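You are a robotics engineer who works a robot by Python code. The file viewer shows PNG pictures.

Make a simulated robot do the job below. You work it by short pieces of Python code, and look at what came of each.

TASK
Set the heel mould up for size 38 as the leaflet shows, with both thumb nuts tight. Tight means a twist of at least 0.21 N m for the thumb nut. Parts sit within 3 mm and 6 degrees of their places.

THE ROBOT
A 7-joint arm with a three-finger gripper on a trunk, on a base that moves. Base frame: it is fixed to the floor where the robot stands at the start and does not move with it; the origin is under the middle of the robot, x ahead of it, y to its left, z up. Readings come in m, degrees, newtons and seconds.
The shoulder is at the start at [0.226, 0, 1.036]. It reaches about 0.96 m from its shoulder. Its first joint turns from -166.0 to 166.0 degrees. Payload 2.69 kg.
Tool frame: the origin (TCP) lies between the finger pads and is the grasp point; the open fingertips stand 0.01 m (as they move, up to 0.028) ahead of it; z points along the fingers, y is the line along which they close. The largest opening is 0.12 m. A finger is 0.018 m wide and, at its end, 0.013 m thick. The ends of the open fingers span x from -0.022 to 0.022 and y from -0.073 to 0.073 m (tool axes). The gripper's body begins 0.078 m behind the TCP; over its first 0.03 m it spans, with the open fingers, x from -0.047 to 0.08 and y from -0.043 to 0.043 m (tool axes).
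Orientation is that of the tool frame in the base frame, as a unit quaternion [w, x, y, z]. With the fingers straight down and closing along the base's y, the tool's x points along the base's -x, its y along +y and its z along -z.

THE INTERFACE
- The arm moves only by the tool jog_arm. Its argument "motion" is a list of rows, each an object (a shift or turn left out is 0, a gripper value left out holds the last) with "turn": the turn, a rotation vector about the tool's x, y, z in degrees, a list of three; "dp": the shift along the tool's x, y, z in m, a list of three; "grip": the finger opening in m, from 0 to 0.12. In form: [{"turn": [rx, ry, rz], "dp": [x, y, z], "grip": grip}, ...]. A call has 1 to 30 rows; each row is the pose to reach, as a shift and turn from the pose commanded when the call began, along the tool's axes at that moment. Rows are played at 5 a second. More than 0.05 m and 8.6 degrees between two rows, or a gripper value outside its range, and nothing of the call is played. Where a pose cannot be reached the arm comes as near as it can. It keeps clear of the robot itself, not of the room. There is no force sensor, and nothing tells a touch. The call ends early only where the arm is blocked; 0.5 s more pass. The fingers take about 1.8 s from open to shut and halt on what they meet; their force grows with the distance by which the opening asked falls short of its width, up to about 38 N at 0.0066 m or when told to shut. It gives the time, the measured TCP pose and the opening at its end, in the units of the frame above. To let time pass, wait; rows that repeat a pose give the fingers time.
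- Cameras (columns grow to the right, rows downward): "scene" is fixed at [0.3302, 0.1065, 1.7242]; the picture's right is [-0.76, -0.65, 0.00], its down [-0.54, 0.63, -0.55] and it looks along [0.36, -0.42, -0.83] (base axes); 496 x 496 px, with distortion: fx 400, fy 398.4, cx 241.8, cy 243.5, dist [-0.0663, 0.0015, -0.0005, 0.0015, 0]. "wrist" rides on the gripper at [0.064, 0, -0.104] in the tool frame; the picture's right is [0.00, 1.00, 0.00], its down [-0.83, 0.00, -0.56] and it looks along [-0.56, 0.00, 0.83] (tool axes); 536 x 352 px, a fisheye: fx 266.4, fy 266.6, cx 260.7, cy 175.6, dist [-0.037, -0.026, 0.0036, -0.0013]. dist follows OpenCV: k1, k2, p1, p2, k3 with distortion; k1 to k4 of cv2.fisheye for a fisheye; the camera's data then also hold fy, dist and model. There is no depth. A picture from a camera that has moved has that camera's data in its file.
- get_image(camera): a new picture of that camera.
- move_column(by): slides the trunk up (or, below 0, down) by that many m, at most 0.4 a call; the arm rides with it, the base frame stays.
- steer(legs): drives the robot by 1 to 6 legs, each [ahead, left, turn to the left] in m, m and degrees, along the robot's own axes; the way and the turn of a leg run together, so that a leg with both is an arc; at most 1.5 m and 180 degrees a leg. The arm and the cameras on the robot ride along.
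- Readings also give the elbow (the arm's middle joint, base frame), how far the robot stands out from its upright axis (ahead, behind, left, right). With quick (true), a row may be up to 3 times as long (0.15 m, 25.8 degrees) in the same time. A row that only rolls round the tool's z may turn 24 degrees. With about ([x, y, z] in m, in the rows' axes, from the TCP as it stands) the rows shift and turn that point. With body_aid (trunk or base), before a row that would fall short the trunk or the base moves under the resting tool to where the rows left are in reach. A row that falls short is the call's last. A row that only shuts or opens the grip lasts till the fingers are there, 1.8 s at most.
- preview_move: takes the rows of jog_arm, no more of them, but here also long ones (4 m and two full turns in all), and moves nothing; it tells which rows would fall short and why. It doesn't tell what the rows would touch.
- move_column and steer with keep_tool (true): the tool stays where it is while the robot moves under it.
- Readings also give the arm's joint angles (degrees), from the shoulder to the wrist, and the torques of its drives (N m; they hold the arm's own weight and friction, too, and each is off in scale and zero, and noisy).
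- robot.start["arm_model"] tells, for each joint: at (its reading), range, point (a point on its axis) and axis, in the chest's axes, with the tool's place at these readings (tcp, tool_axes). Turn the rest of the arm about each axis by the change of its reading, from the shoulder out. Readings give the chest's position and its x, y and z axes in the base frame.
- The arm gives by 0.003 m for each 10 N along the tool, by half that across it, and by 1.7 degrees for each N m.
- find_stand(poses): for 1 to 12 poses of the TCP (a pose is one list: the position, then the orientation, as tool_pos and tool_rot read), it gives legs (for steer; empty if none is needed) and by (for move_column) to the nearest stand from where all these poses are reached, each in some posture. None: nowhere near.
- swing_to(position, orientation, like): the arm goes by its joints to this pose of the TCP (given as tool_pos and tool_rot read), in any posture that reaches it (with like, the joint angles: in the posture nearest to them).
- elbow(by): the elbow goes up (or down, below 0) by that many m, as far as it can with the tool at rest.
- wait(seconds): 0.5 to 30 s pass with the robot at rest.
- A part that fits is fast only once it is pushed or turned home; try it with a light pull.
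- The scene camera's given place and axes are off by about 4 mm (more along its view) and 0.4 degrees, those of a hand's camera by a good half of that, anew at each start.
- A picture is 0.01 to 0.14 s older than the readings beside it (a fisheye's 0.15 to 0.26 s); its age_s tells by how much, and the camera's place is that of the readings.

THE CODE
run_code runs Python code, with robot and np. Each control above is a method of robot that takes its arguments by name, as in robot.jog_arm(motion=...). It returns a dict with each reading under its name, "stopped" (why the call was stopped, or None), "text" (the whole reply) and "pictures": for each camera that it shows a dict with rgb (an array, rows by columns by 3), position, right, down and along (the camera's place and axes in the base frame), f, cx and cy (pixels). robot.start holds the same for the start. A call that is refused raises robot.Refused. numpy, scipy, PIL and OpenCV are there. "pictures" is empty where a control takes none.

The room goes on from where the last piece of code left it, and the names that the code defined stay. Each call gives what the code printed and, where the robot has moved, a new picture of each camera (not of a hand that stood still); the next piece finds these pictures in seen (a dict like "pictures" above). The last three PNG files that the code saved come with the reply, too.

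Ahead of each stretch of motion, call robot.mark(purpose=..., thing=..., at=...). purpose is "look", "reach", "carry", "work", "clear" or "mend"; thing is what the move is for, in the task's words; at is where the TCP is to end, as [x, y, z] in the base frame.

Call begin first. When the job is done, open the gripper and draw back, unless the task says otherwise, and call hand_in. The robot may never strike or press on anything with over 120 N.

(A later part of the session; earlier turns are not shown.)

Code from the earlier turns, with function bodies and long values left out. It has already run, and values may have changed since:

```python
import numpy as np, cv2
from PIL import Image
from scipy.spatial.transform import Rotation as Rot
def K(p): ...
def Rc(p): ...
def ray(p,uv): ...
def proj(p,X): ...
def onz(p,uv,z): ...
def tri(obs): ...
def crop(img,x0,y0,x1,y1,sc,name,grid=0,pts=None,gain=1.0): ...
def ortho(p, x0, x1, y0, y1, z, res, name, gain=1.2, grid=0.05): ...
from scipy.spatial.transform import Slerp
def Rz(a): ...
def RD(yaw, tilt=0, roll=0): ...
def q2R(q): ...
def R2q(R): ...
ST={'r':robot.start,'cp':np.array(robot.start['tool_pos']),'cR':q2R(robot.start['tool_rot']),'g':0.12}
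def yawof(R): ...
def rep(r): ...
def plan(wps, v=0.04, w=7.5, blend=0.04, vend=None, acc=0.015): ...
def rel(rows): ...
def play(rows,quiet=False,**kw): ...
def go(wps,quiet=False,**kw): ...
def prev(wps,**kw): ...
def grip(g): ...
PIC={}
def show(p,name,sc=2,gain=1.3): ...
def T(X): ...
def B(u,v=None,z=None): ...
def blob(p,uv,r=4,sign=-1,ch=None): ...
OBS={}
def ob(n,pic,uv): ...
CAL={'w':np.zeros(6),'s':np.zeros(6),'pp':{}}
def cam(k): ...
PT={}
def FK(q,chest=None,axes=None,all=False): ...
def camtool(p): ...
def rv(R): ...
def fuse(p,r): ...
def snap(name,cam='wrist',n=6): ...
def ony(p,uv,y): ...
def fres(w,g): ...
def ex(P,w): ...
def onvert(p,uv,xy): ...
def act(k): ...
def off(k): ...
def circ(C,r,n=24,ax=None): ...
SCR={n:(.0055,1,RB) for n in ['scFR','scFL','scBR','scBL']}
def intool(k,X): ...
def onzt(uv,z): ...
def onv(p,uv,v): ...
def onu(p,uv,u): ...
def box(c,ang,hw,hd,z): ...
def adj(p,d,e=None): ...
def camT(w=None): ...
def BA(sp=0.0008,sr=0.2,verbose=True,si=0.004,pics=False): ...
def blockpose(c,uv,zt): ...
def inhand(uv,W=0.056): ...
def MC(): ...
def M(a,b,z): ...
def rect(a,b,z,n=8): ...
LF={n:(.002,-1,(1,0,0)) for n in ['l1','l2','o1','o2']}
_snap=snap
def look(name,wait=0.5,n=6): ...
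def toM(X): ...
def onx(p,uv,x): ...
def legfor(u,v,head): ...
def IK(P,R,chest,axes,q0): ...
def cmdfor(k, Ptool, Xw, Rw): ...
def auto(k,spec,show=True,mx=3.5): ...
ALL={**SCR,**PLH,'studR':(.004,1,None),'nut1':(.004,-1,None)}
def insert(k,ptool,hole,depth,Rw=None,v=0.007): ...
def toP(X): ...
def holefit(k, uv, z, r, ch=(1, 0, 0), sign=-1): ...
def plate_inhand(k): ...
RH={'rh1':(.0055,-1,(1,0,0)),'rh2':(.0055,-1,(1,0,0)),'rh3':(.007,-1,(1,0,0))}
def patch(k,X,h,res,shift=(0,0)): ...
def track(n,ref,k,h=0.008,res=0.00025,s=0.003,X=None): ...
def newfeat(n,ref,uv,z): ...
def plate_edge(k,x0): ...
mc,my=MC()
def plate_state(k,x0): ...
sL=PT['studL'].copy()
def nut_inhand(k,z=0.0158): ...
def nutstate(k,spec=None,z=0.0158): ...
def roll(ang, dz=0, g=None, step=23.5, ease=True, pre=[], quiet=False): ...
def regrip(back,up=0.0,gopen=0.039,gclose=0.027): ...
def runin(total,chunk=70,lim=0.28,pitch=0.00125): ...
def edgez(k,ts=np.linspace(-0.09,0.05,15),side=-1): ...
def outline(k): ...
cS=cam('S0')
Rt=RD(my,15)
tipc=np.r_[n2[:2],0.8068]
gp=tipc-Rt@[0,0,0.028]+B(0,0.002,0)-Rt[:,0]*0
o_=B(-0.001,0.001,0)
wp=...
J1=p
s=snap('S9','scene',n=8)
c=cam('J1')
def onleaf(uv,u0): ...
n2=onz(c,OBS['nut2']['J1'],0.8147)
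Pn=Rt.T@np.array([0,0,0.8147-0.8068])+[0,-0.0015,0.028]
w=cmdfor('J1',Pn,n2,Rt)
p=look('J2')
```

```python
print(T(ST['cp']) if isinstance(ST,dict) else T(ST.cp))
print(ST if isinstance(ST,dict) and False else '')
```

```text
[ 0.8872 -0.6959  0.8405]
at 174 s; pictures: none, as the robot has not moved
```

```python
p=snap('J3')
crop(p,0,0,536,352,2,'a.png',grid=50)
s=snap('S_J3','scene')
crop(s,0,0,496,496,2,'b.png',grid=50)
r=ST['r'];print(r['text'])
print(T(np.array(r['tool_pos'])),T(ST['cp']))
print('Pn',Pn,'n2',T(n2),'w0',T(w[0]))
```

```text
J3 cam [-1.9  0.8 -2.3] [-0.1   0.43 -0.6 ] fk [-0.6  2.  -2.3] [-0.16  0.4  -0.32] read [-2.1  2.2 -3.3] [-0.15  0.29 -0.37]
time: 173.9
tool_pos: [1.0992, -0.2374, 0.8372]
tool_rot: [0.127, -0.215, 0.968, 0.029]
width: 0.0401
joint angles: [-41.4, 97.3, 94.2, 84.4, 92.7, 75.8, 135.9]
joint torques: [-1.22, 21.0, -10.2, -0.74, 0.34, 0.02, 0.19]
elbow: [0.6881, -0.189, 1.083]
trunk travel left (down, up): [-0.614, -0.001]
robot x, y, heading: [0.3115, -0.5952, 25.0]
stands out: [0.895, 0.306, 0.306, 0.306]
chest position: [0.4266, -0.5437, 1.0394]
chest axes: [[0.9064, 0.4225, 0.0], [-0.4225, 0.9064, 0.0], [0.0, 0.0, 1.0]]
[ 0.8851 -0.6937  0.8372] [ 0.8872 -0.6959  0.8405]
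Pn [-0.002  -0.0015  0.0204] n2 [ 0.8947 -0.6952  0.8147] w0 [ 0.8882 -0.6959  0.8365]
at 174 s; pictures: a.png, b.png
```

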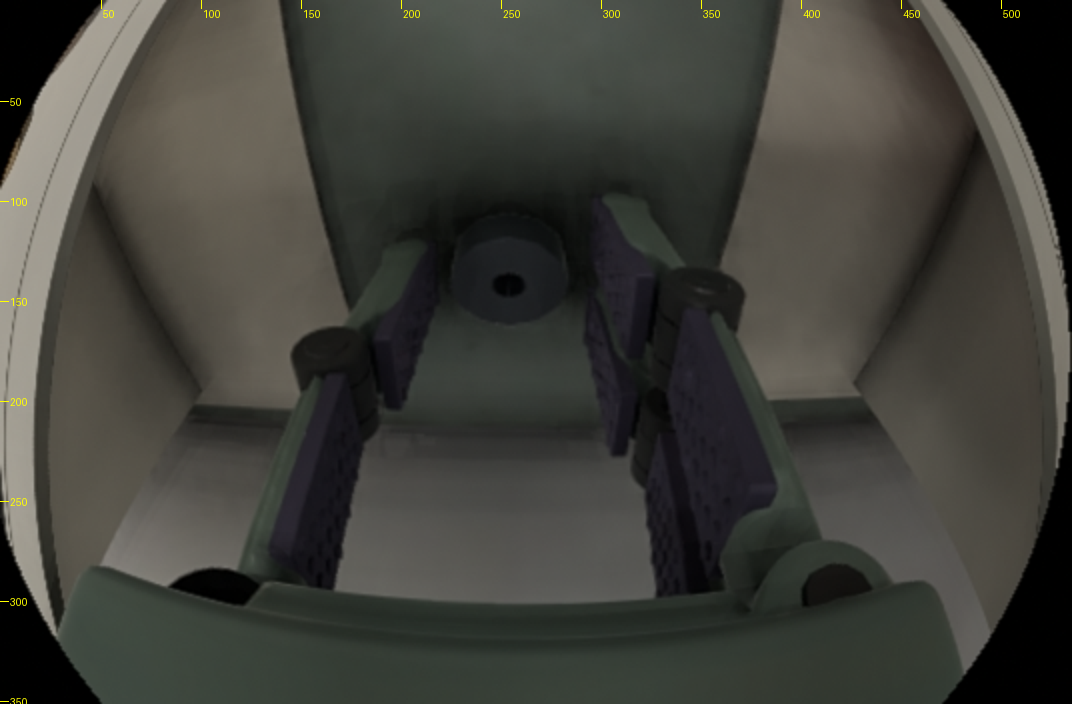

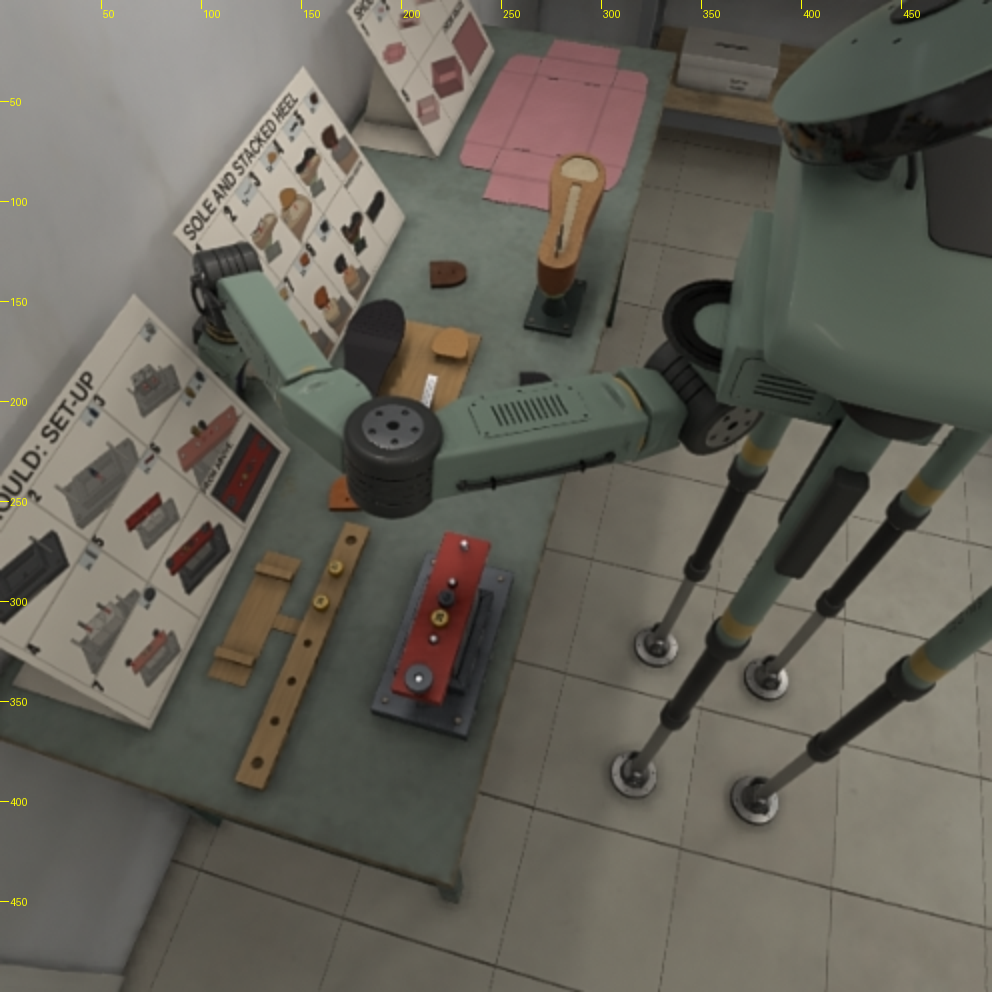

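```python
tgt=ST['cp']+B(0.0003,0,-0.003)
robot.mark(purpose='reach',thing='thumb nut',at=[float(x) for x in tgt])
r=play([(ST['cp']+B(0.0002,0,-0.002),ST['cR'],0.040),(tgt,ST['cR'],0.039)],quiet=True)
r=grip(0.024)
p=look('J4')
crop(p,156,70,356,220,5,'a.png',grid=20,gain=1.8)
```

```text
t 175.8 pos [1.0983, -0.2374, 0.8333] yaw 25.06 z [ 0.2334  0.1107 -0.9661] w 0.0306 stopped None
  meas-cmd mm [-4.   0.9 -4.2] rot [-0.15  0.29 -0.37] q [-41.4, 97.1, 94.4, 84.5, 92.9, 75.5, 135.8] tq [-1.48, 20.74, -10.31, -0.4, 0.45, -0.04, 0.15] elbow [0.6915, -0.1886, 1.0797]
J4 cam [-0.6  2.5 -2.9] [-0.11  0.37 -0.55] fk [-0.9  1.4 -2.2] [-0.09  0.35 -0.29] read [-3.2  2.6 -4.2] [-0.15  0.29 -0.37]
at 176 s; pictures: scene, wrist, a.png
```

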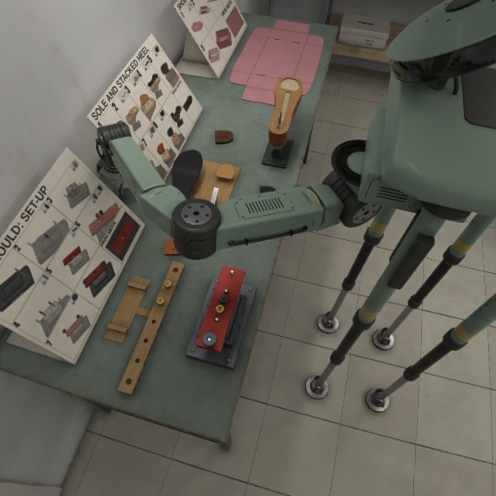

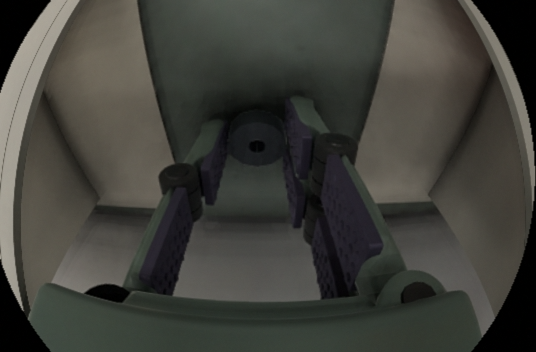

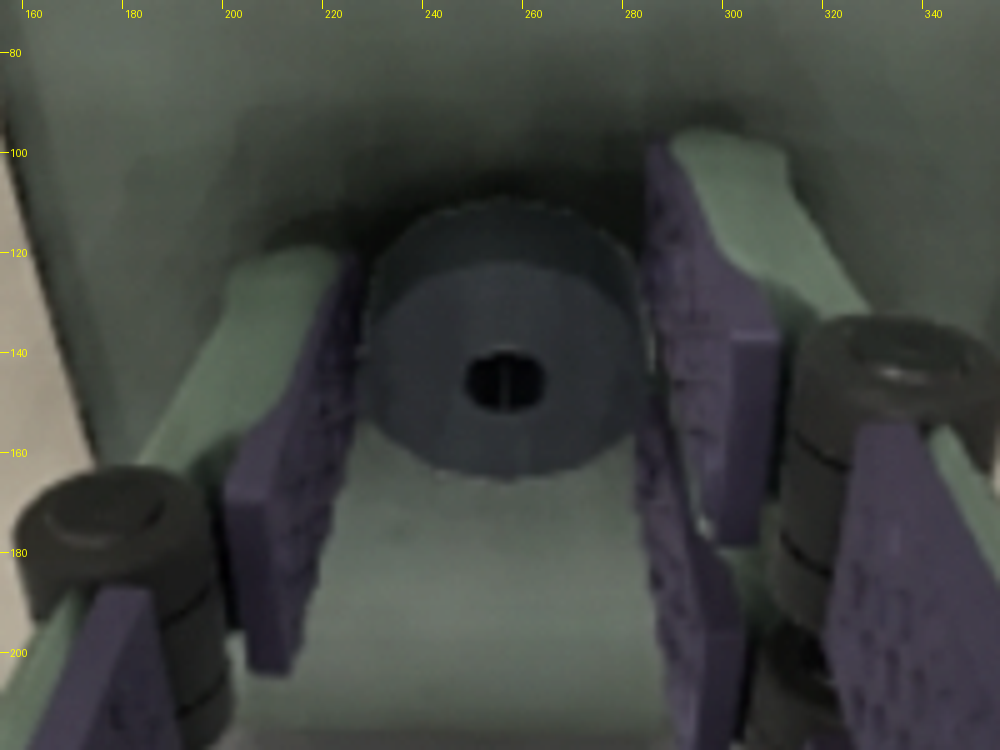

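```python
print(CAL['pp'].keys() if len(CAL['pp'])<10 else list(CAL['pp'].keys())[-10:])
P,R=act('J4');print('act',T(P),'tilt',np.degrees(np.arccos(-R[2,2])),R[:,2])
C,rr,e=holefit('J4',(256.4,145.8),0.8147,.0043,(.3,.4,.3));print(T(C),rr*2000,e,'in tool',intool('J4',C)*1000)
C2,r2,e2=holefit('J4',(256.4,145.8),0.8147,.015,(.3,.4,.3),-1);print(T(C2),r2*2000,e2)
print('nut axis in tool',R.T@[0,0,-1])
```

```text
['H1', 'H3', 'H4', 'H5', 'H6', 'H7', 'H8', 'H9', 'H10', 'J1']
act [ 0.8857 -0.6936  0.8343] tilt 14.924992853520147 [ 0.2329  0.1099 -0.9663]
[ 0.8935 -0.6934  0.8147] 8.3494867134183 0.13869761524310747 in tool [-2.5457  0.3455 20.9224]
[ 0.8892 -0.6938  0.8147] 36.88138481384287 1.5346144200273937
nut axis in tool [ 0.2576 -0.0009  0.9663]
at 176 s; pictures: none, as the robot has not moved
```

```python
for k in ['H3','H4','H5','H6','H7','H8']:
    try: nut_inhand(k)
    except Exception as e: print(k,e)
def ring(C,r,ax=np.array([0,0,1.]),n=48):
    ax=ax/np.linalg.norm(ax);e1=np.cross(ax,[0,1,0.]);e1/=np.linalg.norm(e1);e2=np.cross(ax,e1)
    a=np.linspace(0,2*np.pi,n,endpoint=False);return C+r*(np.outer(np.cos(a),e1)+np.outer(np.sin(a),e2))
c=cam('J4')
pts=np.vstack([proj(c,ring(C,0.0152)),proj(c,ring(C,0.0043,n=12)),proj(c,ring(C-[0,0,0.012],0.0152))[:]])
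crop(PIC['J4'],216,96,296,176,11,'a.png',grid=10,pts=pts,gain=2.2)
nh=nut_inhand('H4');c=cam('_t')
pts=np.vstack([proj(c,ring(nh,0.0152)),proj(c,ring(nh,0.0043,n=12)),proj(c,ring(nh+[0,0,0.012],0.0152))[:]])
crop(PIC['H4'],216,96,296,176,11,'b.png',grid=10,pts=pts,gain=1.5)
```

```text
nut hole [-0.74  0.24 15.8 ] dia 8.65 res 0.31
nut hole [-0.58  0.23 15.8 ] dia 8.84 res 0.14
nut hole [-0.51  0.3  15.8 ] dia 8.95 res 0.17
nut hole [-0.71  0.25 15.8 ] dia 8.58 res 0.17
nut hole [-1.22  0.28 15.8 ] dia 8.54 res 0.31
nut hole [-0.93  0.02 15.8 ] dia 8.66 res 0.20
nut hole [-0.58  0.23 15.8 ] dia 8.84 res 0.14
at 176 s; pictures: a.png, b.png
```

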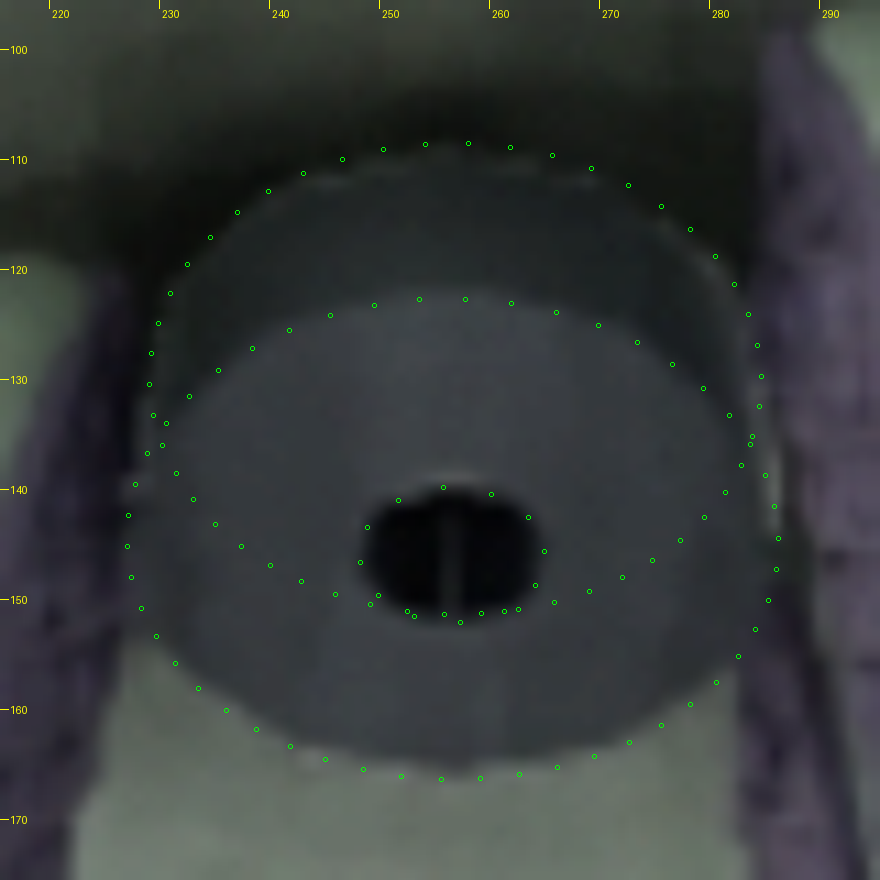

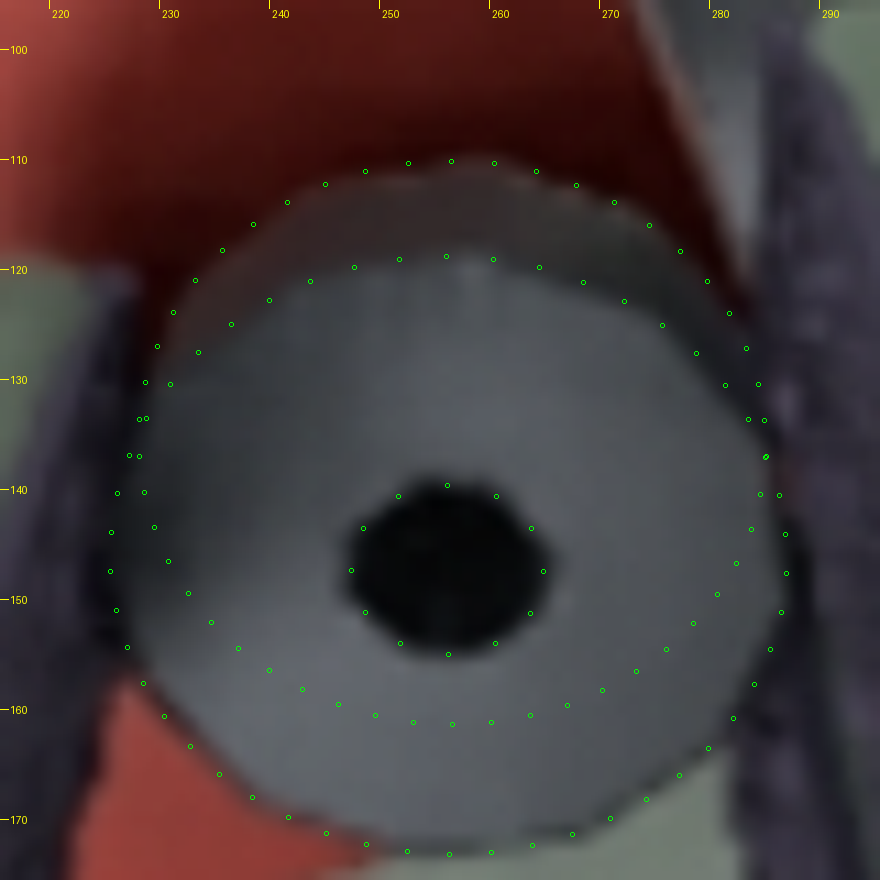

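```python
nt2=np.array([-0.0025,0.00035,0.0209]);ax2=np.array([0.2576,-0.0009,0.9663]);ax2/=np.linalg.norm(ax2)
mc,my=MC();print(my,T(PT['studR']),toM(PT['studR']))
Rc=ST['cR'].copy();print('cmd yaw',yawof(Rc),Rc[:,2], 'Rt',Rt[:,2])
YW=300
Rend=RD(my+YW,15)
top=PT['studR']+[0,0,0.024+0.0165]
pend=top-Rend@nt2-B(-0.0015,0.001,0.0005)
p2=B(0.755,-0.695,0.94)
wps=[(B(0.8845,-0.696,0.851),Rc,None,0.02),(p2,Rc,None,0.035)]
for i in range(1,6):
    f=i/5;Ri=RD(my+YW*f,15)
    # the nut moves on a smooth line, the hand turns round it
    nutp=(1-f)*(p2+Rc@nt2)+f*(pend+Rend@nt2)+np.array([0,0,0.03*np.sin(np.pi*f**0.8)])
    wps.append((nutp-Ri@nt2,Ri,None))
for x in wps: print(T(x[0]))
prev(wps,w=8.3)
```

```text
24.929825786230893 [ 0.4756 -0.4904  0.9065] [-0.     -0.0861  0.9065]
cmd yaw 24.658048196732015 [ 0.2389  0.1105 -0.9647] Rt [ 0.2347  0.1091 -0.9659]
[ 0.8845 -0.696   0.851 ]
[ 0.755 -0.695  0.94 ]
[ 0.702  -0.661   0.9681]
[ 0.6527 -0.6201  0.9804]
[ 0.5992 -0.5726  0.9817]
[ 0.538  -0.5252  0.9756]
[ 0.473  -0.4847  0.966 ]
43 rows
would fall short: row 20, 21, 22, 23, 24, 25, 26, 27, 28, 29, 30 (row 20: joint 6, 7 at its end (1 is at the shoulder); short by 0.004 m and 133.0 degrees; another posture of the arm reaches the last pose; with body_aid the robot looks for a place from which the rows are in reach)
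at 176 s; pictures: scene, wrist
```

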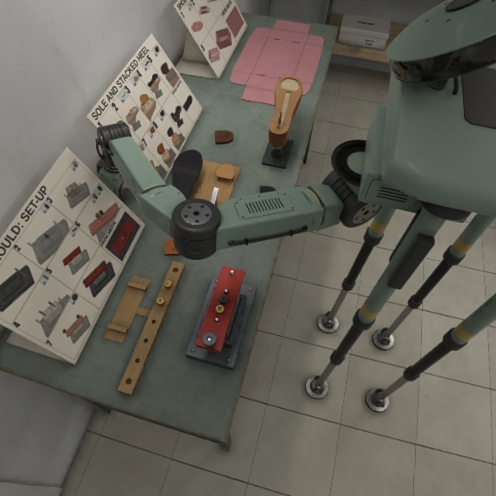

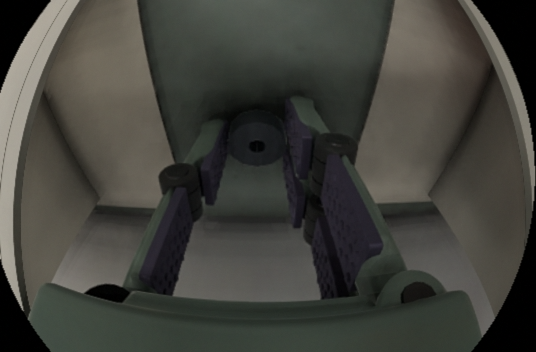

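```python
Rend=RD(my,15)
pend=top-Rend@nt2-B(-0.0015,0.001,0.0005)
wps=[(B(0.8845,-0.696,0.851),Rc,None,0.02),(B(0.745,-0.695,0.95),Rc,None,0.035),(B(0.53,-0.535,0.985),Rend,None),(pend,Rend,None,0.025)]
for x in wps: print(T(x[0]))
prev(wps)
for x in plan(wps): print(T(x[0]))
```

```text
[ 0.8845 -0.696   0.851 ]
[ 0.745 -0.695  0.95 ]
[ 0.53  -0.535  0.985]
[ 0.4692 -0.4916  0.966 ]
17 rows
every row is in reach
[ 0.8819 -0.696   0.8525]
[ 0.8593 -0.6958  0.8689]
[ 0.8321 -0.6956  0.8882]
[ 0.8048 -0.6954  0.9076]
[ 0.7775 -0.6952  0.9269]
[ 0.7491 -0.6905  0.9437]
[ 0.7179 -0.6747  0.9543]
[ 0.6874 -0.6522  0.9594]
[ 0.657  -0.6295  0.9643]
[ 0.6266 -0.6069  0.9693]
[ 0.5962 -0.5843  0.9742]
[ 0.5658 -0.5616  0.9792]
[ 0.5377 -0.5408  0.9821]
[ 0.5177 -0.5263  0.9802]
[ 0.4987 -0.5127  0.9752]
[ 0.4801 -0.4994  0.9694]
[ 0.4692 -0.4916  0.966 ]
at 176 s; pictures: scene, wrist
```

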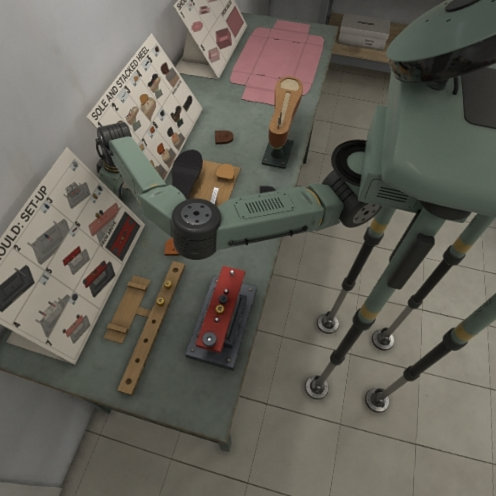

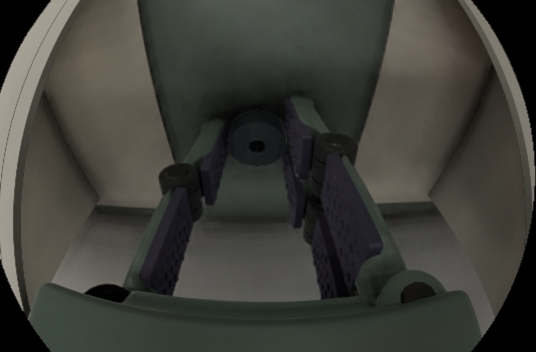

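```python
robot.mark(purpose='carry',thing='thumb nut',at=[float(x) for x in (PT['studR']+[0,0,0.0087]-Rend@nt2)])
wps=[(B(0.886,-0.696,0.848),Rc,None,0.012),(B(0.745,-0.695,0.95),Rc,None,0.032),(B(0.53,-0.535,0.985),Rend,None),(pend,Rend,None,0.022)]
r=go(wps)
p=look('K1')
crop(p,0,0,536,352,2,'a.png',grid=50,pts=proj(cam('K1'),np.array([PT[n] for n in list(SCR)+list(RH)+list(LF)+['studR']])))
```

```text
t 180.4 pos [0.6362, -0.237, 0.9653] yaw 25.06 z [ 0.2334  0.1107 -0.9661] w 0.0306 stopped None
  meas-cmd mm [-0.6  0.3 -0.7] rot [-0.12  0.03 -0.1 ] q [-117.6, 88.7, 55.5, 143.7, 69.5, 97.7, 150.9] tq [-1.17, 12.58, -6.0, -3.58, 0.42, 0.01, 0.11] elbow [0.2498, -0.2597, 1.0514]
Traceback (most recent call last):
  File "code33", line 7, in look
    r=robot.wait(seconds=wait);ST['r']=r;return _snap(name,n=n)
                                                ~~~~~^^^^^^^^^^
  File "code13", line 13, in snap
    fuse(p,ST['r'])
    ~~~~^^^^^^^^^^^
  File "code13", line 3, in fuse
    Pc,Rcam=camtool(p);Pf,Rf=FK(r['joint angles'],np.array(r['chest position']),r['chest axes']);Pr,Rr=np.array(r['tool_pos']),q2R(r['tool_rot'])
            ~~~~~~~^^^
  File "code12", line 15, in camtool
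    R=Rc(p)@Rm.T;return p['position']-R@tm,R
      ~~^^^
TypeError: 'numpy.ndarray' object is not callable
at 181 s; pictures: scene, wrist
```

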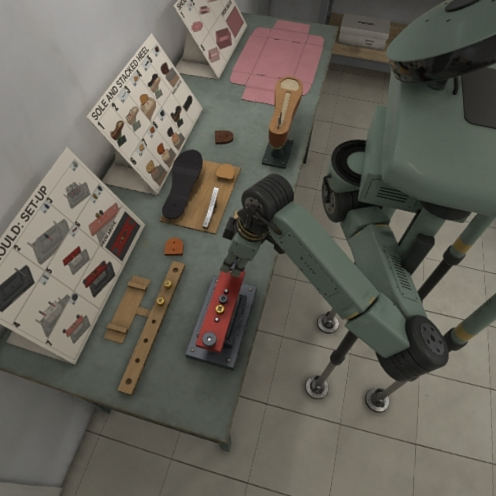

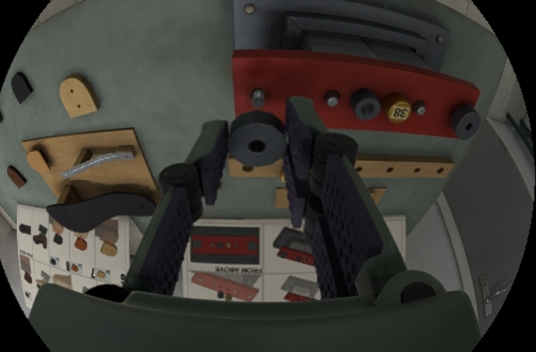

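```python
def Rc(p): return np.array([p['right'],p['down'],p['along']],float).T
p=_snap('K1',n=6)
auto('K1',{**SCR,**RH,**LF,'studR':ALL['studR']},mx=4)
names=list(SCR)+list(RH)+list(LF)+['studR']
crop(p,0,0,536,352,2,'a.png',grid=50,pts=proj(cam('K1'),np.array([PT[n] for n in names])),gain=1.3)
crop(p,216,76,296,176,9,'b.png',grid=10,pts=proj(cam('K1'),np.array([PT['studR']])),gain=1.8)
```

```text
K1 cam [-1.8  0.7 -0.8] [-0.06  0.19 -0.31] fk [-0.7  0.5  0.2] [-0.02  0.07 -0.13] read [-0.5  0.8 -1. ] [-0.12  0.03 -0.1 ]
code10:8: RuntimeWarning: divide by zero encountered in divide
  bg=np.median(w[(d>r)&(d<r+2)]);pk=w[d<=r].max();ww=np.clip((w-bg)/(pk-bg)-0.25,0,0.5)*(d<=r+.5)
code10:8: RuntimeWarning: invalid value encountered in divide
  bg=np.median(w[(d>r)&(d<r+2)]);pk=w[d<=r].max();ww=np.clip((w-bg)/(pk-bg)-0.25,0,0.5)*(d<=r+.5)
K1 {'scFL': [-0.5, 0.1], 'scBR': 'rej', 'scBL': 'rej', 'rh1': [-0.2, 0.2], 'rh2': [-0.1, 0.1], 'rh3': [-0.2, 0.1], 'l1': [0.1, 0.8], 'l2': [0.1, 0.8], 'o1': 'rej', 'studR': 'rej'}
at 181 s; pictures: a.png, b.png
```

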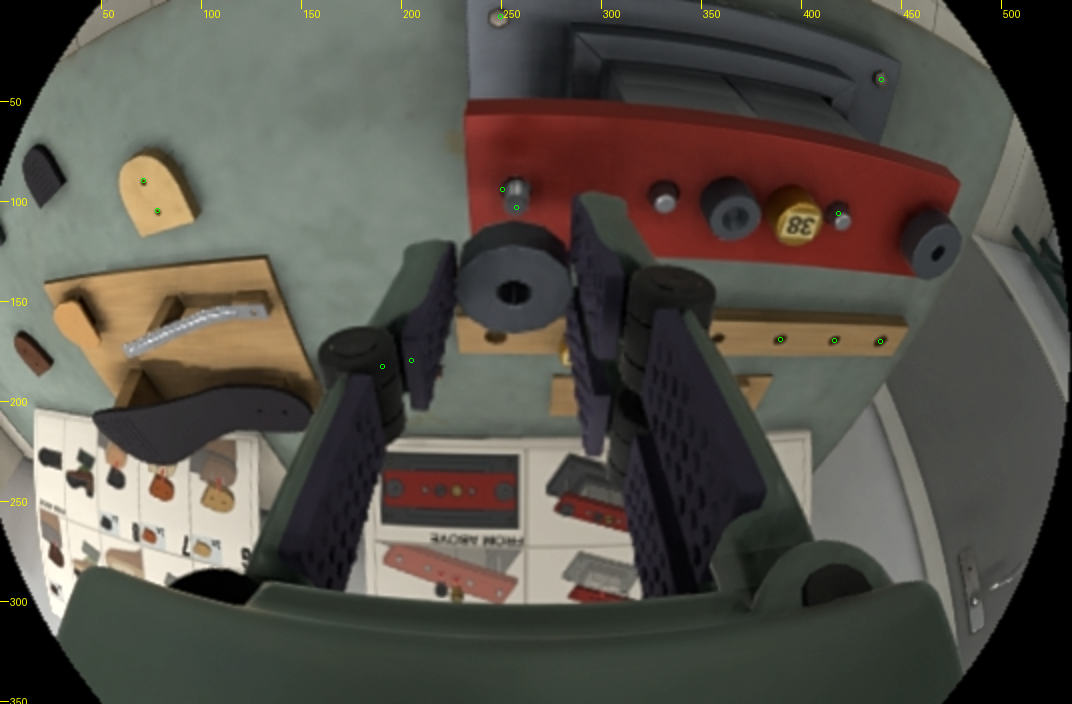

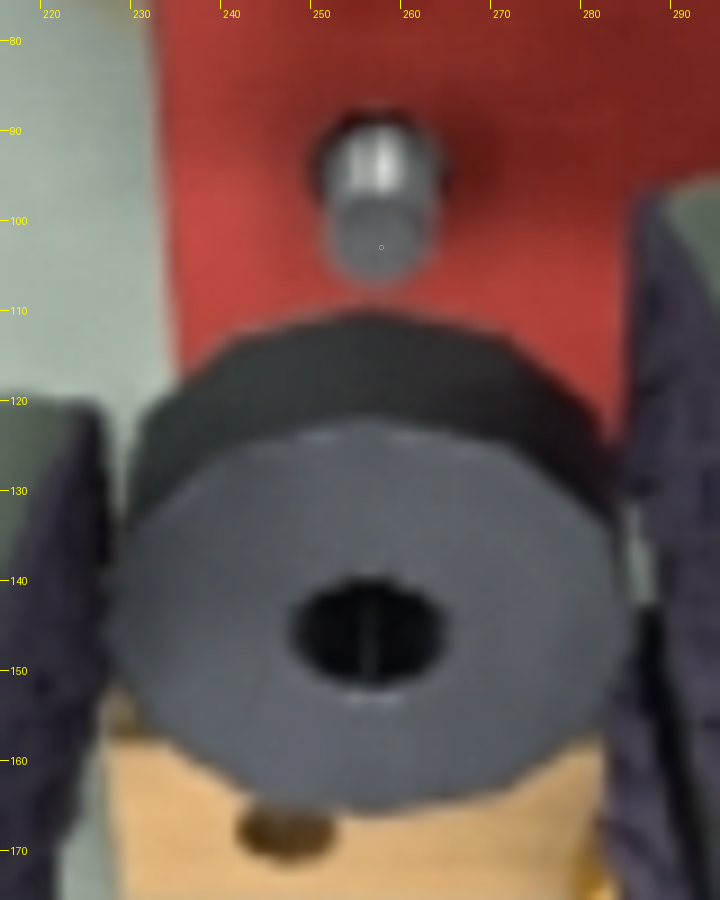

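```python
c=cam('K1')
b=blob(c,(248.5,8.3),6,*SCR['scFR'][1:]);print(b,proj(c,PT['scFR']))
ob('scFR','K1',b)
ob('studR','K1',(257.2,102.3))
BA(sp=0.0007,sr=0.12,verbose=False)
c=cam('K1');P,R=act('K1');print('off',T(off('K1'))*1000,'stud proj',proj(c,PT['studR']),toM(PT['studR'])*1000)
zt=(P+R@nt2)[2]
C,rr,e=holefit('K1',(256.4,145.8),zt,.0043,(.3,.4,.3));print('nut top',toM(C)*1000,rr*2000,e,'tool',intool('K1',C)*1000)
S=onz(c,(257.2,102.3),PT['studR'][2]);print('stud by pixel',toM(S)*1000)
print('nut axis',T(R@ax2))
pts=np.vstack([proj(c,ring(C,0.0152)),proj(c,ring(C,0.0043,n=12)),proj(c,ring(C-[0,0,0.011],0.0152)),proj(c,ring(PT['studR'],0.004,n=16)),proj(c,ring(PT['studR']*[1,1,0]+[0,0,0.8941],0.005,n=16))])
crop(PIC['K1'],216,76,296,176,9,'b.png',grid=10,pts=pts,gain=1.8)
```

```text
(np.float64(248.91), np.float64(8.72)) [249.5739   7.8775]
cost 84.0 w [2.33 0.55 4.51] [-0.13  0.23 -0.22] [ 0.0019  0.0026  0.0004 -0.0016] s [2.69 1.25 0.62] [-0.01  0.22 -0.09] [-0.0001 -0.0015 -0.0004  0.0002]
off [-1.0791  1.071  -0.3108] stud proj [257.2477 103.046 ] [ -0.0654 -86.0792 906.327 ]
nut top [  0.3398 -85.993  946.1496] 8.530834976728816 0.13525545414159587 tool [-2.5182  0.2977 20.9048]
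stud by pixel [ -0.6312 -86.1078 906.327 ]
nut axis [-0.0029 -0.0002 -1.    ]
at 181 s; pictures: b.png
```

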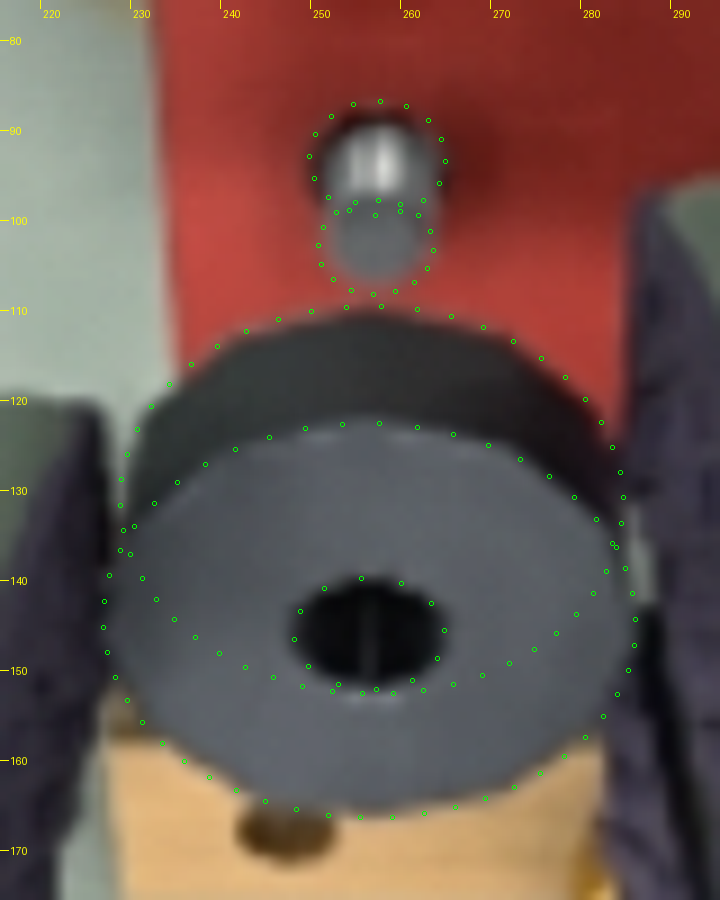

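```python
nt2=intool('K1',C);nb2=nt2+ax2*0.0165
SR=M(-0.0002,-0.0861,0.9063)
Rw=act('K1')[1]
w1=cmdfor('K1',nb2,SR+[0,0,0.003],Rw);w2=cmdfor('K1',nb2,SR-[0,0,0.0073],Rw)
r=go([(*w1,None,0.008),(*w2,None,0.003)],blend=0.002)
p=look('K2')
auto('K2',{'scFL':SCR['scFL'],**RH,'l1':LF['l1'],'l2':LF['l2']},mx=3);BA(sp=0.0007,sr=0.12,verbose=False)
P,R=act('K2');C2,rr,e=holefit('K2',(256.4,145.8),(P+R@nt2)[2],.0043,(.3,.4,.3));print('nut top',toM(C2)*1000,rr*2000,e,'tool',intool('K2',C2)*1000)
crop(p,176,56,336,196,6,'b.png',grid=20,gain=1.6)
```

```text
t 182.4 pos [0.6351, -0.2362, 0.9359] yaw 25.05 z [ 0.2352  0.1111 -0.9656] w 0.0306 stopped None
  meas-cmd mm [-1.3  1.4  0.5] rot [-0.09 -0.08 -0.1 ] q [-118.7, 85.8, 60.3, 146.3, 74.6, 96.6, 151.2] tq [-0.8, 12.51, -5.2, -1.45, 0.04, -0.33, 0.06] elbow [0.2429, -0.2617, 1.0279]
K2 cam [0.7 0.  1.3] [-0.19  0.08 -0.36] fk [-0.3  0.7  0.9] [-0.13  0.08 -0.09] read [-0.6  1.8  0.5] [-0.12  0.03 -0.1 ]
K2 {'scFL': [-0.0, 0.7], 'rh1': [-0.2, 0.6], 'rh2': [-0.1, 0.6], 'rh3': [-0.1, 0.7], 'l1': [0.1, 0.8], 'l2': [0.1, 0.9]}
cost 85.1 w [2.34 0.6  4.39] [-0.13  0.24 -0.22] [ 0.0018  0.0026  0.0004 -0.0015] s [2.71 1.15 0.47] [-0.01  0.22 -0.09] [-0.     -0.0015 -0.0003  0.0001]
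nut top [  0.0712 -85.9374 916.3187] 8.522068649199007 0.11731217907515445 tool [-2.3849  0.3334 20.8694]
at 183 s; pictures: scene, wrist, b.png
```

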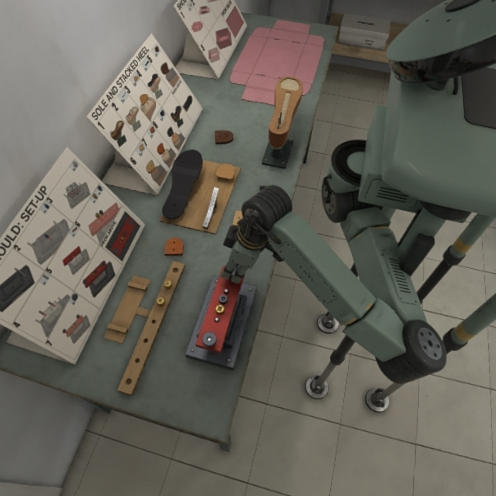

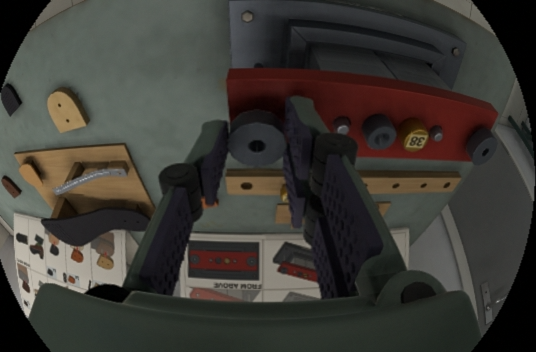

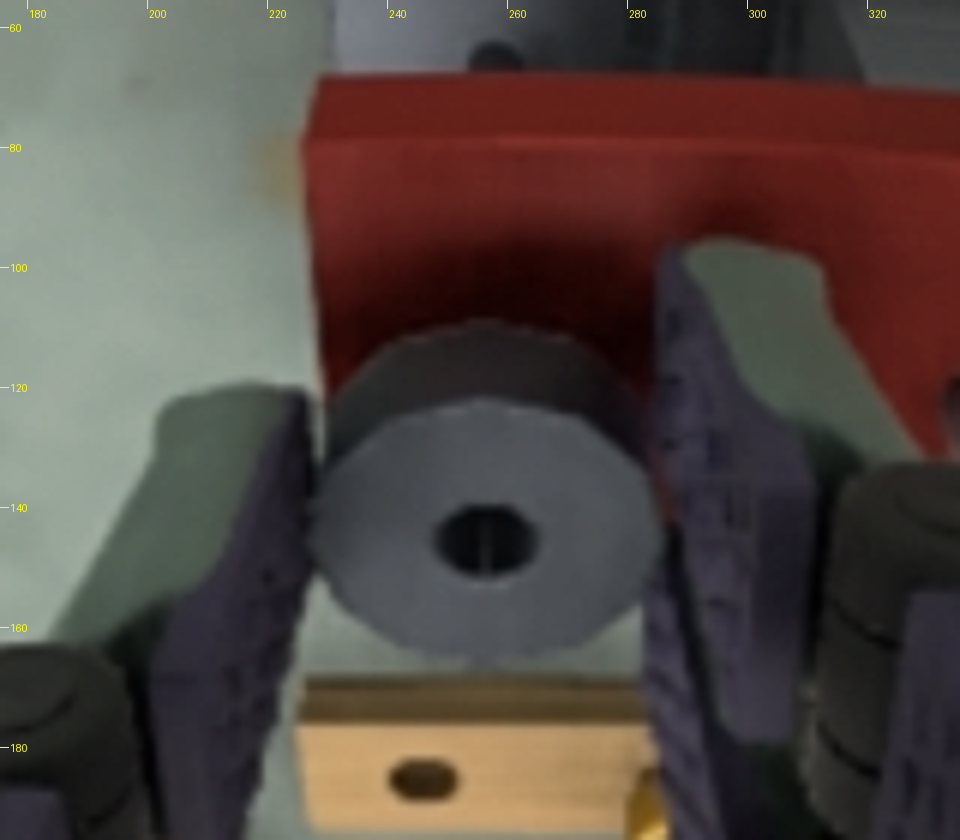

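```python
o=off('K1');print(T(o)*1000,T(off('K2'))*1000)
P,R=act('K1');cpk,cRk=PIC['K1']['src']['cmd']
SRc=M(0.0,-0.086,0.9155+0.0158)-B(-0.0010,0.0011,0.0002)
Rv=RD(my,0)
robot.mark(purpose='work',thing='thumb nut',at=[float(x) for x in SRc])
c0,r0=ST['cp'].copy(),ST['cR'].copy()
rows=[(c0,r0,0.039),(c0+[0,0,0.0005],r0,0.039)]
sl=Slerp([0,1],Rot.from_matrix([r0,Rv]))
for f in (0.25,0.65,1.0): rows.append((c0+(SRc-c0)*f,sl(f).as_matrix(),0.039))
for a in np.r_[12+(305-24)*np.arange(0,13)/12,305]: rows.append((SRc,RD(my+a,0),0.039))
print(robot.preview_move(motion=rel(rows))['text'])
```

```text
[-1.004   1.0467 -0.2947] [-0.7393  1.1385  0.4927]
would fall short: row 14, 15, 16, 17, 18, 19 (row 14: joint 6, 7 at its end (1 is at the shoulder); short by 0.001 m and 134.0 degrees; another posture of the arm reaches the last pose; with body_aid the robot looks for a place from which the rows are in reach)
at 183 s; pictures: scene, wrist
```

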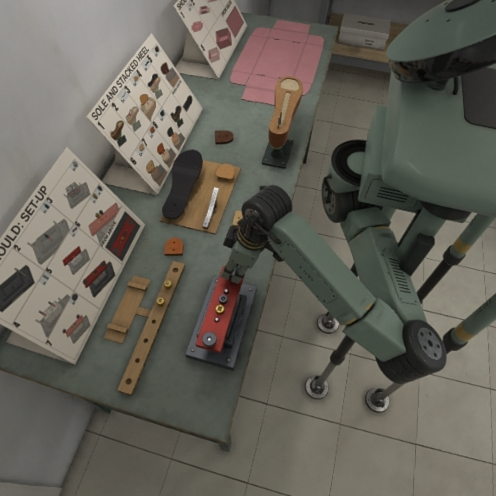

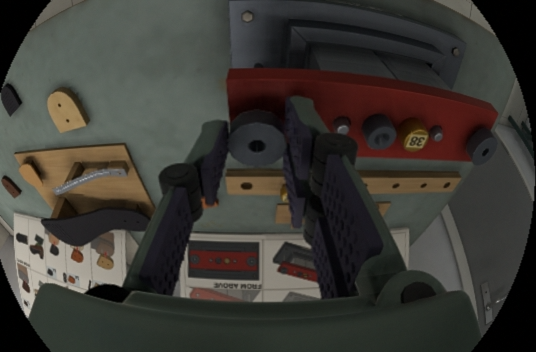

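```python
r=play(rows[:5])
back=min(320,r['joint angles'][6]+157);print('back',back)
r=roll(-back,0,0.039)
p=look('K3')
auto('K3',{'scFR':SCR['scFR'],'scBR':SCR['scBR'],**RH,'l1':LF['l1'],'l2':LF['l2']},mx=3)
crop(p,0,0,536,352,2,'a.png',grid=50,pts=proj(cam('K3'),np.array([PT[n] for n in names])),gain=1.3)
nh=nut_inhand('K3')
```

```text
t 184.6 pos [0.6419, -0.2322, 0.9304] yaw 24.82 z [-0.0117 -0.0026 -0.9999] w 0.0394 stopped None
  meas-cmd mm [-1.5  1.8 -0.7] rot [-0.15  0.67  0.11] q [-109.6, 97.0, 67.3, 138.0, 68.1, 100.1, 148.4] tq [-1.72, 12.31, -6.96, -2.47, 0.05, 0.31, 0.11] elbow [0.2898, -0.2257, 1.0948]
back 305.4
t 187.9 pos [0.6424, -0.2326, 0.9304] yaw -29.18 z [-0.0054 -0.0048 -1.    ] w 0.0394 stopped None
  meas-cmd mm [-1.   1.4 -0.7] rot [ 0.39  0.13 -0.49] q [-114.5, 109.0, 71.1, 138.0, 63.3, 88.0, -152.1] tq [-0.97, 12.22, -6.61, -3.02, 0.11, 0.16, 0.17] elbow [0.2789, -0.256, 1.1656]
K3 cam [ 0.7  0.5 -0.6] [ 0.25  0.24 -0.53] fk [-1.6  1.1 -0.2] [ 0.24  0.17 -0.51] read [-0.4  1.6 -0.9] [ 0.28  0.16 -0.49]
K3 {'scFR': [0.8, -0.7], 'scBR': 'rej', 'rh1': [0.4, -0.4], 'l1': [0.4, -0.2], 'l2': [-1.6, 1.2]}
nut hole [ 0.15  0.27 15.8 ] dia 9.12 res 0.18
at 188 s; pictures: scene, wrist, a.png
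```

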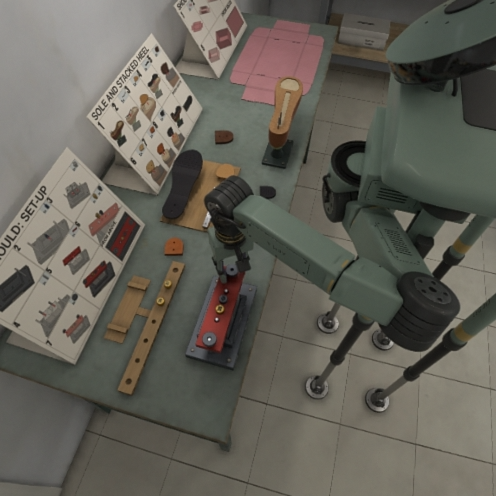

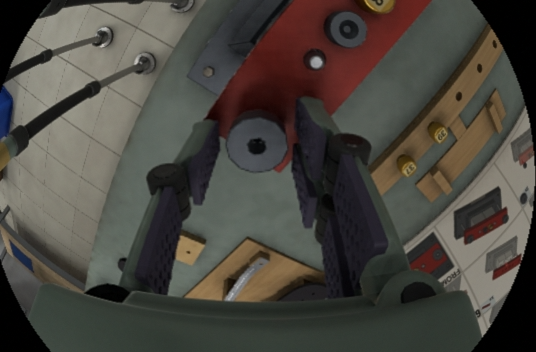

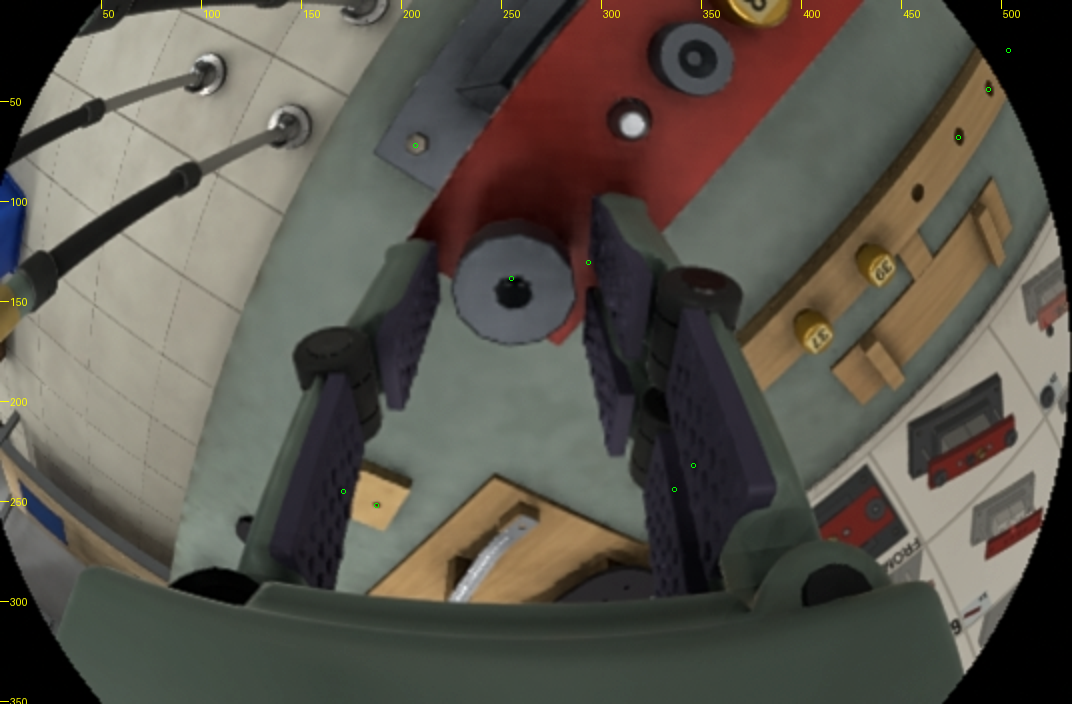

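```python
r=grip(0.027)
z0=ST['cp'][2]
r=roll(312,0.0011+0.0015)
p=look('K4')
auto('K4',{'scFR':SCR['scFR'],'scFL':SCR['scFL'],'rh3':RH['rh3'],'l1':LF['l1'],'l2':LF['l2']},mx=2.5)
crop(p,0,0,536,352,2,'a.png',grid=50,pts=proj(cam('K4'),np.array([PT[n] for n in names])),gain=1.3)
nh=nut_inhand('K4')
```

```text
t 189.2 pos [0.6422, -0.233, 0.9302] yaw -29.18 z [-0.0049 -0.0029 -1.    ] w 0.0301 stopped None
  meas-cmd mm [-1.2  1.  -0.9] rot [ 0.28  0.16 -0.49] q [-114.4, 109.1, 71.2, 138.0, 63.4, 88.0, -151.9] tq [-1.17, 11.65, -6.85, -3.37, 0.1, 0.31, 0.15] elbow [0.2806, -0.2546, 1.1629]
t 192.7 pos [0.6423, -0.2329, 0.9298] yaw 17.95 z [-0.0026  0.0036 -1.    ] w 0.0301 stopped None
  meas-cmd mm [-1.1  1.1  1.3] rot [-0.24  0.08  0.38] q [-109.6, 96.2, 67.2, 138.4, 68.8, 100.2, 155.0] tq [-1.29, 11.91, -5.66, -1.65, -0.48, 0.53, 0.19] elbow [0.2889, -0.2226, 1.0901]
K4 cam [-0.2  0.1  0.9] [-0.34  0.12  0.07] fk [-1.4  1.   1.2] [-0.35  0.01  0.27] read [-0.5  1.4  1.3] [-0.24  0.08  0.38]
K4 {'scFR': [0.3, -0.4], 'scFL': [0.5, -0.4], 'rh3': [0.5, -0.1], 'l1': [-0.0, -0.0], 'l2': [0.0, -0.1]}
nut hole [-0.1   0.34 15.8 ] dia 8.95 res 0.68
at 193 s; pictures: scene, wrist, a.png
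```

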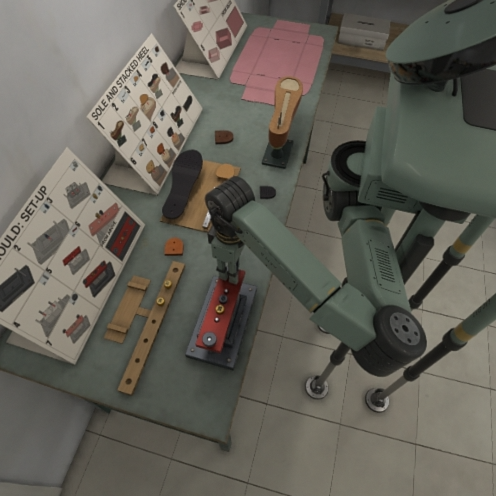

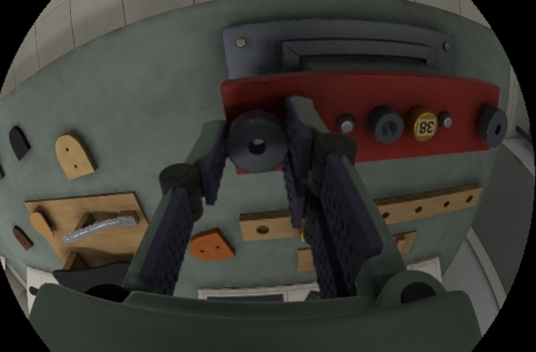

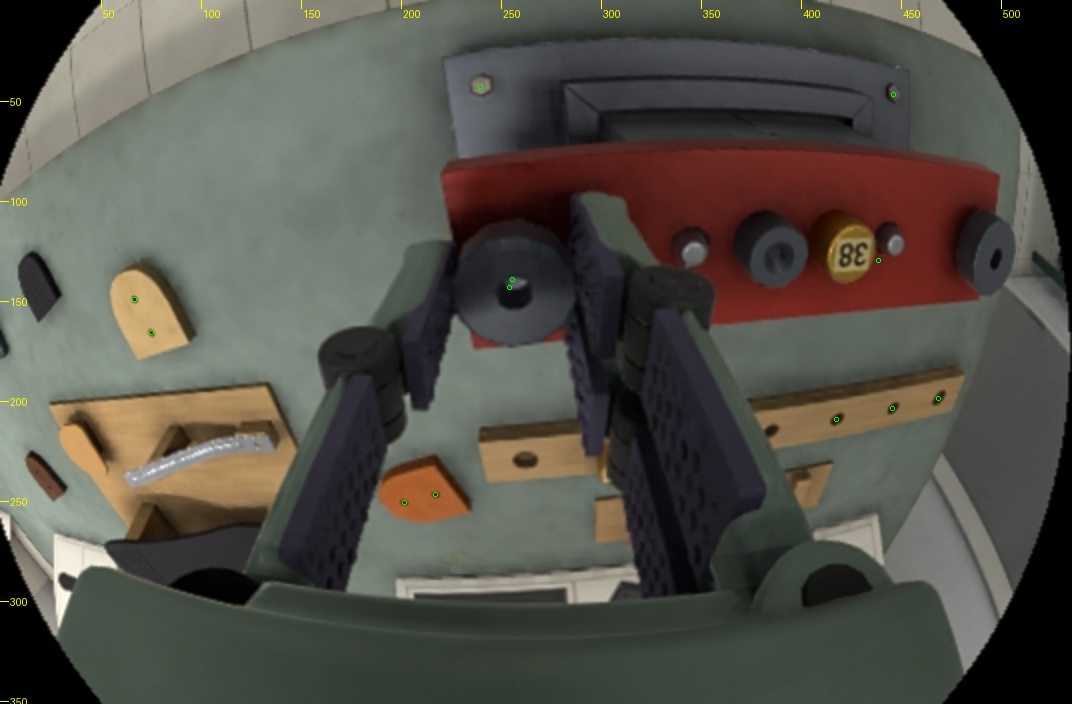

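```python
OBS['l2'].pop('K3',None)
def nutrim(k,stud,zs=np.arange(0.906,0.919,0.0001)):
    # height of the nut's top, taking the nut to be on the stud's axis
    c=cam(k);P,R=act(k);z=P[2]-0.0158
    C,rr,e=holefit(k,(256.3,146),z,.0043,(.3,.4,.3));uv=proj(c,C)
    d=[np.linalg.norm(proj(c,np.r_[stud[:2],zz])-uv) for zz in zs];i=int(np.argmin(d));return zs[i],d[i],e
regrip(312,up=0.0012)
r=roll(312,0.0011+0.0003)
p=look('K5')
auto('K5',{'scFR':SCR['scFR'],'scFL':SCR['scFL'],'rh3':RH['rh3'],'l1':LF['l1'],'l2':LF['l2']},mx=2.5);BA(sp=0.0007,sr=0.12,verbose=False)
for k in ['K3','K4','K5']: print(k,toM(act(k)[0])*1000,nutrim(k,M(0,-0.086,0)))
nh=nut_inhand('K5')
ims=[]
for k in ['K4','K5']:
    crop(PIC[k],206,80,306,180,5,'t.png',gain=1.6);ims.append(np.array(Image.open('t.png')))
Image.fromarray(np.hstack(ims)).save('a.png')
```

```text
regrip w 0.0298 q7 -151.4 tq7 0.11 None t 197.7
t 201.2 pos [0.6426, -0.2331, 0.9276] yaw 18.42 z [-0.0039 -0.0006 -1.    ] w 0.0298 stopped None
  meas-cmd mm [-0.8  0.9 -0.7] rot [-0.04  0.23 -0.09] q [-110.0, 97.5, 67.9, 138.2, 68.3, 99.1, 155.3] tq [-2.16, 12.16, -6.53, -0.96, -0.42, 0.63, 0.26] elbow [0.2877, -0.2285, 1.0981]
K5 cam [-0.2  0.3 -1.1] [-0.21  0.23 -0.01] fk [-0.9  2.  -0.4] [-0.17  0.14  0.16] read [-0.4  1.2 -0.7] [-0.26  0.19  0.14]
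K5 {'scFR': [0.2, -0.3], 'scFL': [-0.2, -0.3], 'rh3': [0.1, -0.1], 'l1': [0.4, -0.5], 'l2': [0.4, -0.6]}
cost 86.9 w [2.35 0.61 4.43] [-0.13  0.23 -0.22] [ 0.002   0.0026  0.0004 -0.0015] s [2.7  1.27 0.66] [-0.01  0.22 -0.09] [-0.0001 -0.0015 -0.0004  0.0001]
K3 [  0.3797 -86.6982 930.5158] (np.float64(0.9158999999999989), np.float64(0.24719074831007012), np.float64(0.17415006814985895))
K4 [  0.5973 -86.3712 929.284 ] (np.float64(0.914899999999999), np.float64(0.3074686419562434), np.float64(0.6911685233650565))
K5 [  0.6461 -85.9375 928.0839] (np.float64(0.9146999999999991), np.float64(0.1056071470801655), np.float64(0.604752623128698))
nut hole [-0.82 -0.13 15.8 ] dia 7.89 res 0.60
at 202 s; pictures: scene, wrist, t.png, a.png
```

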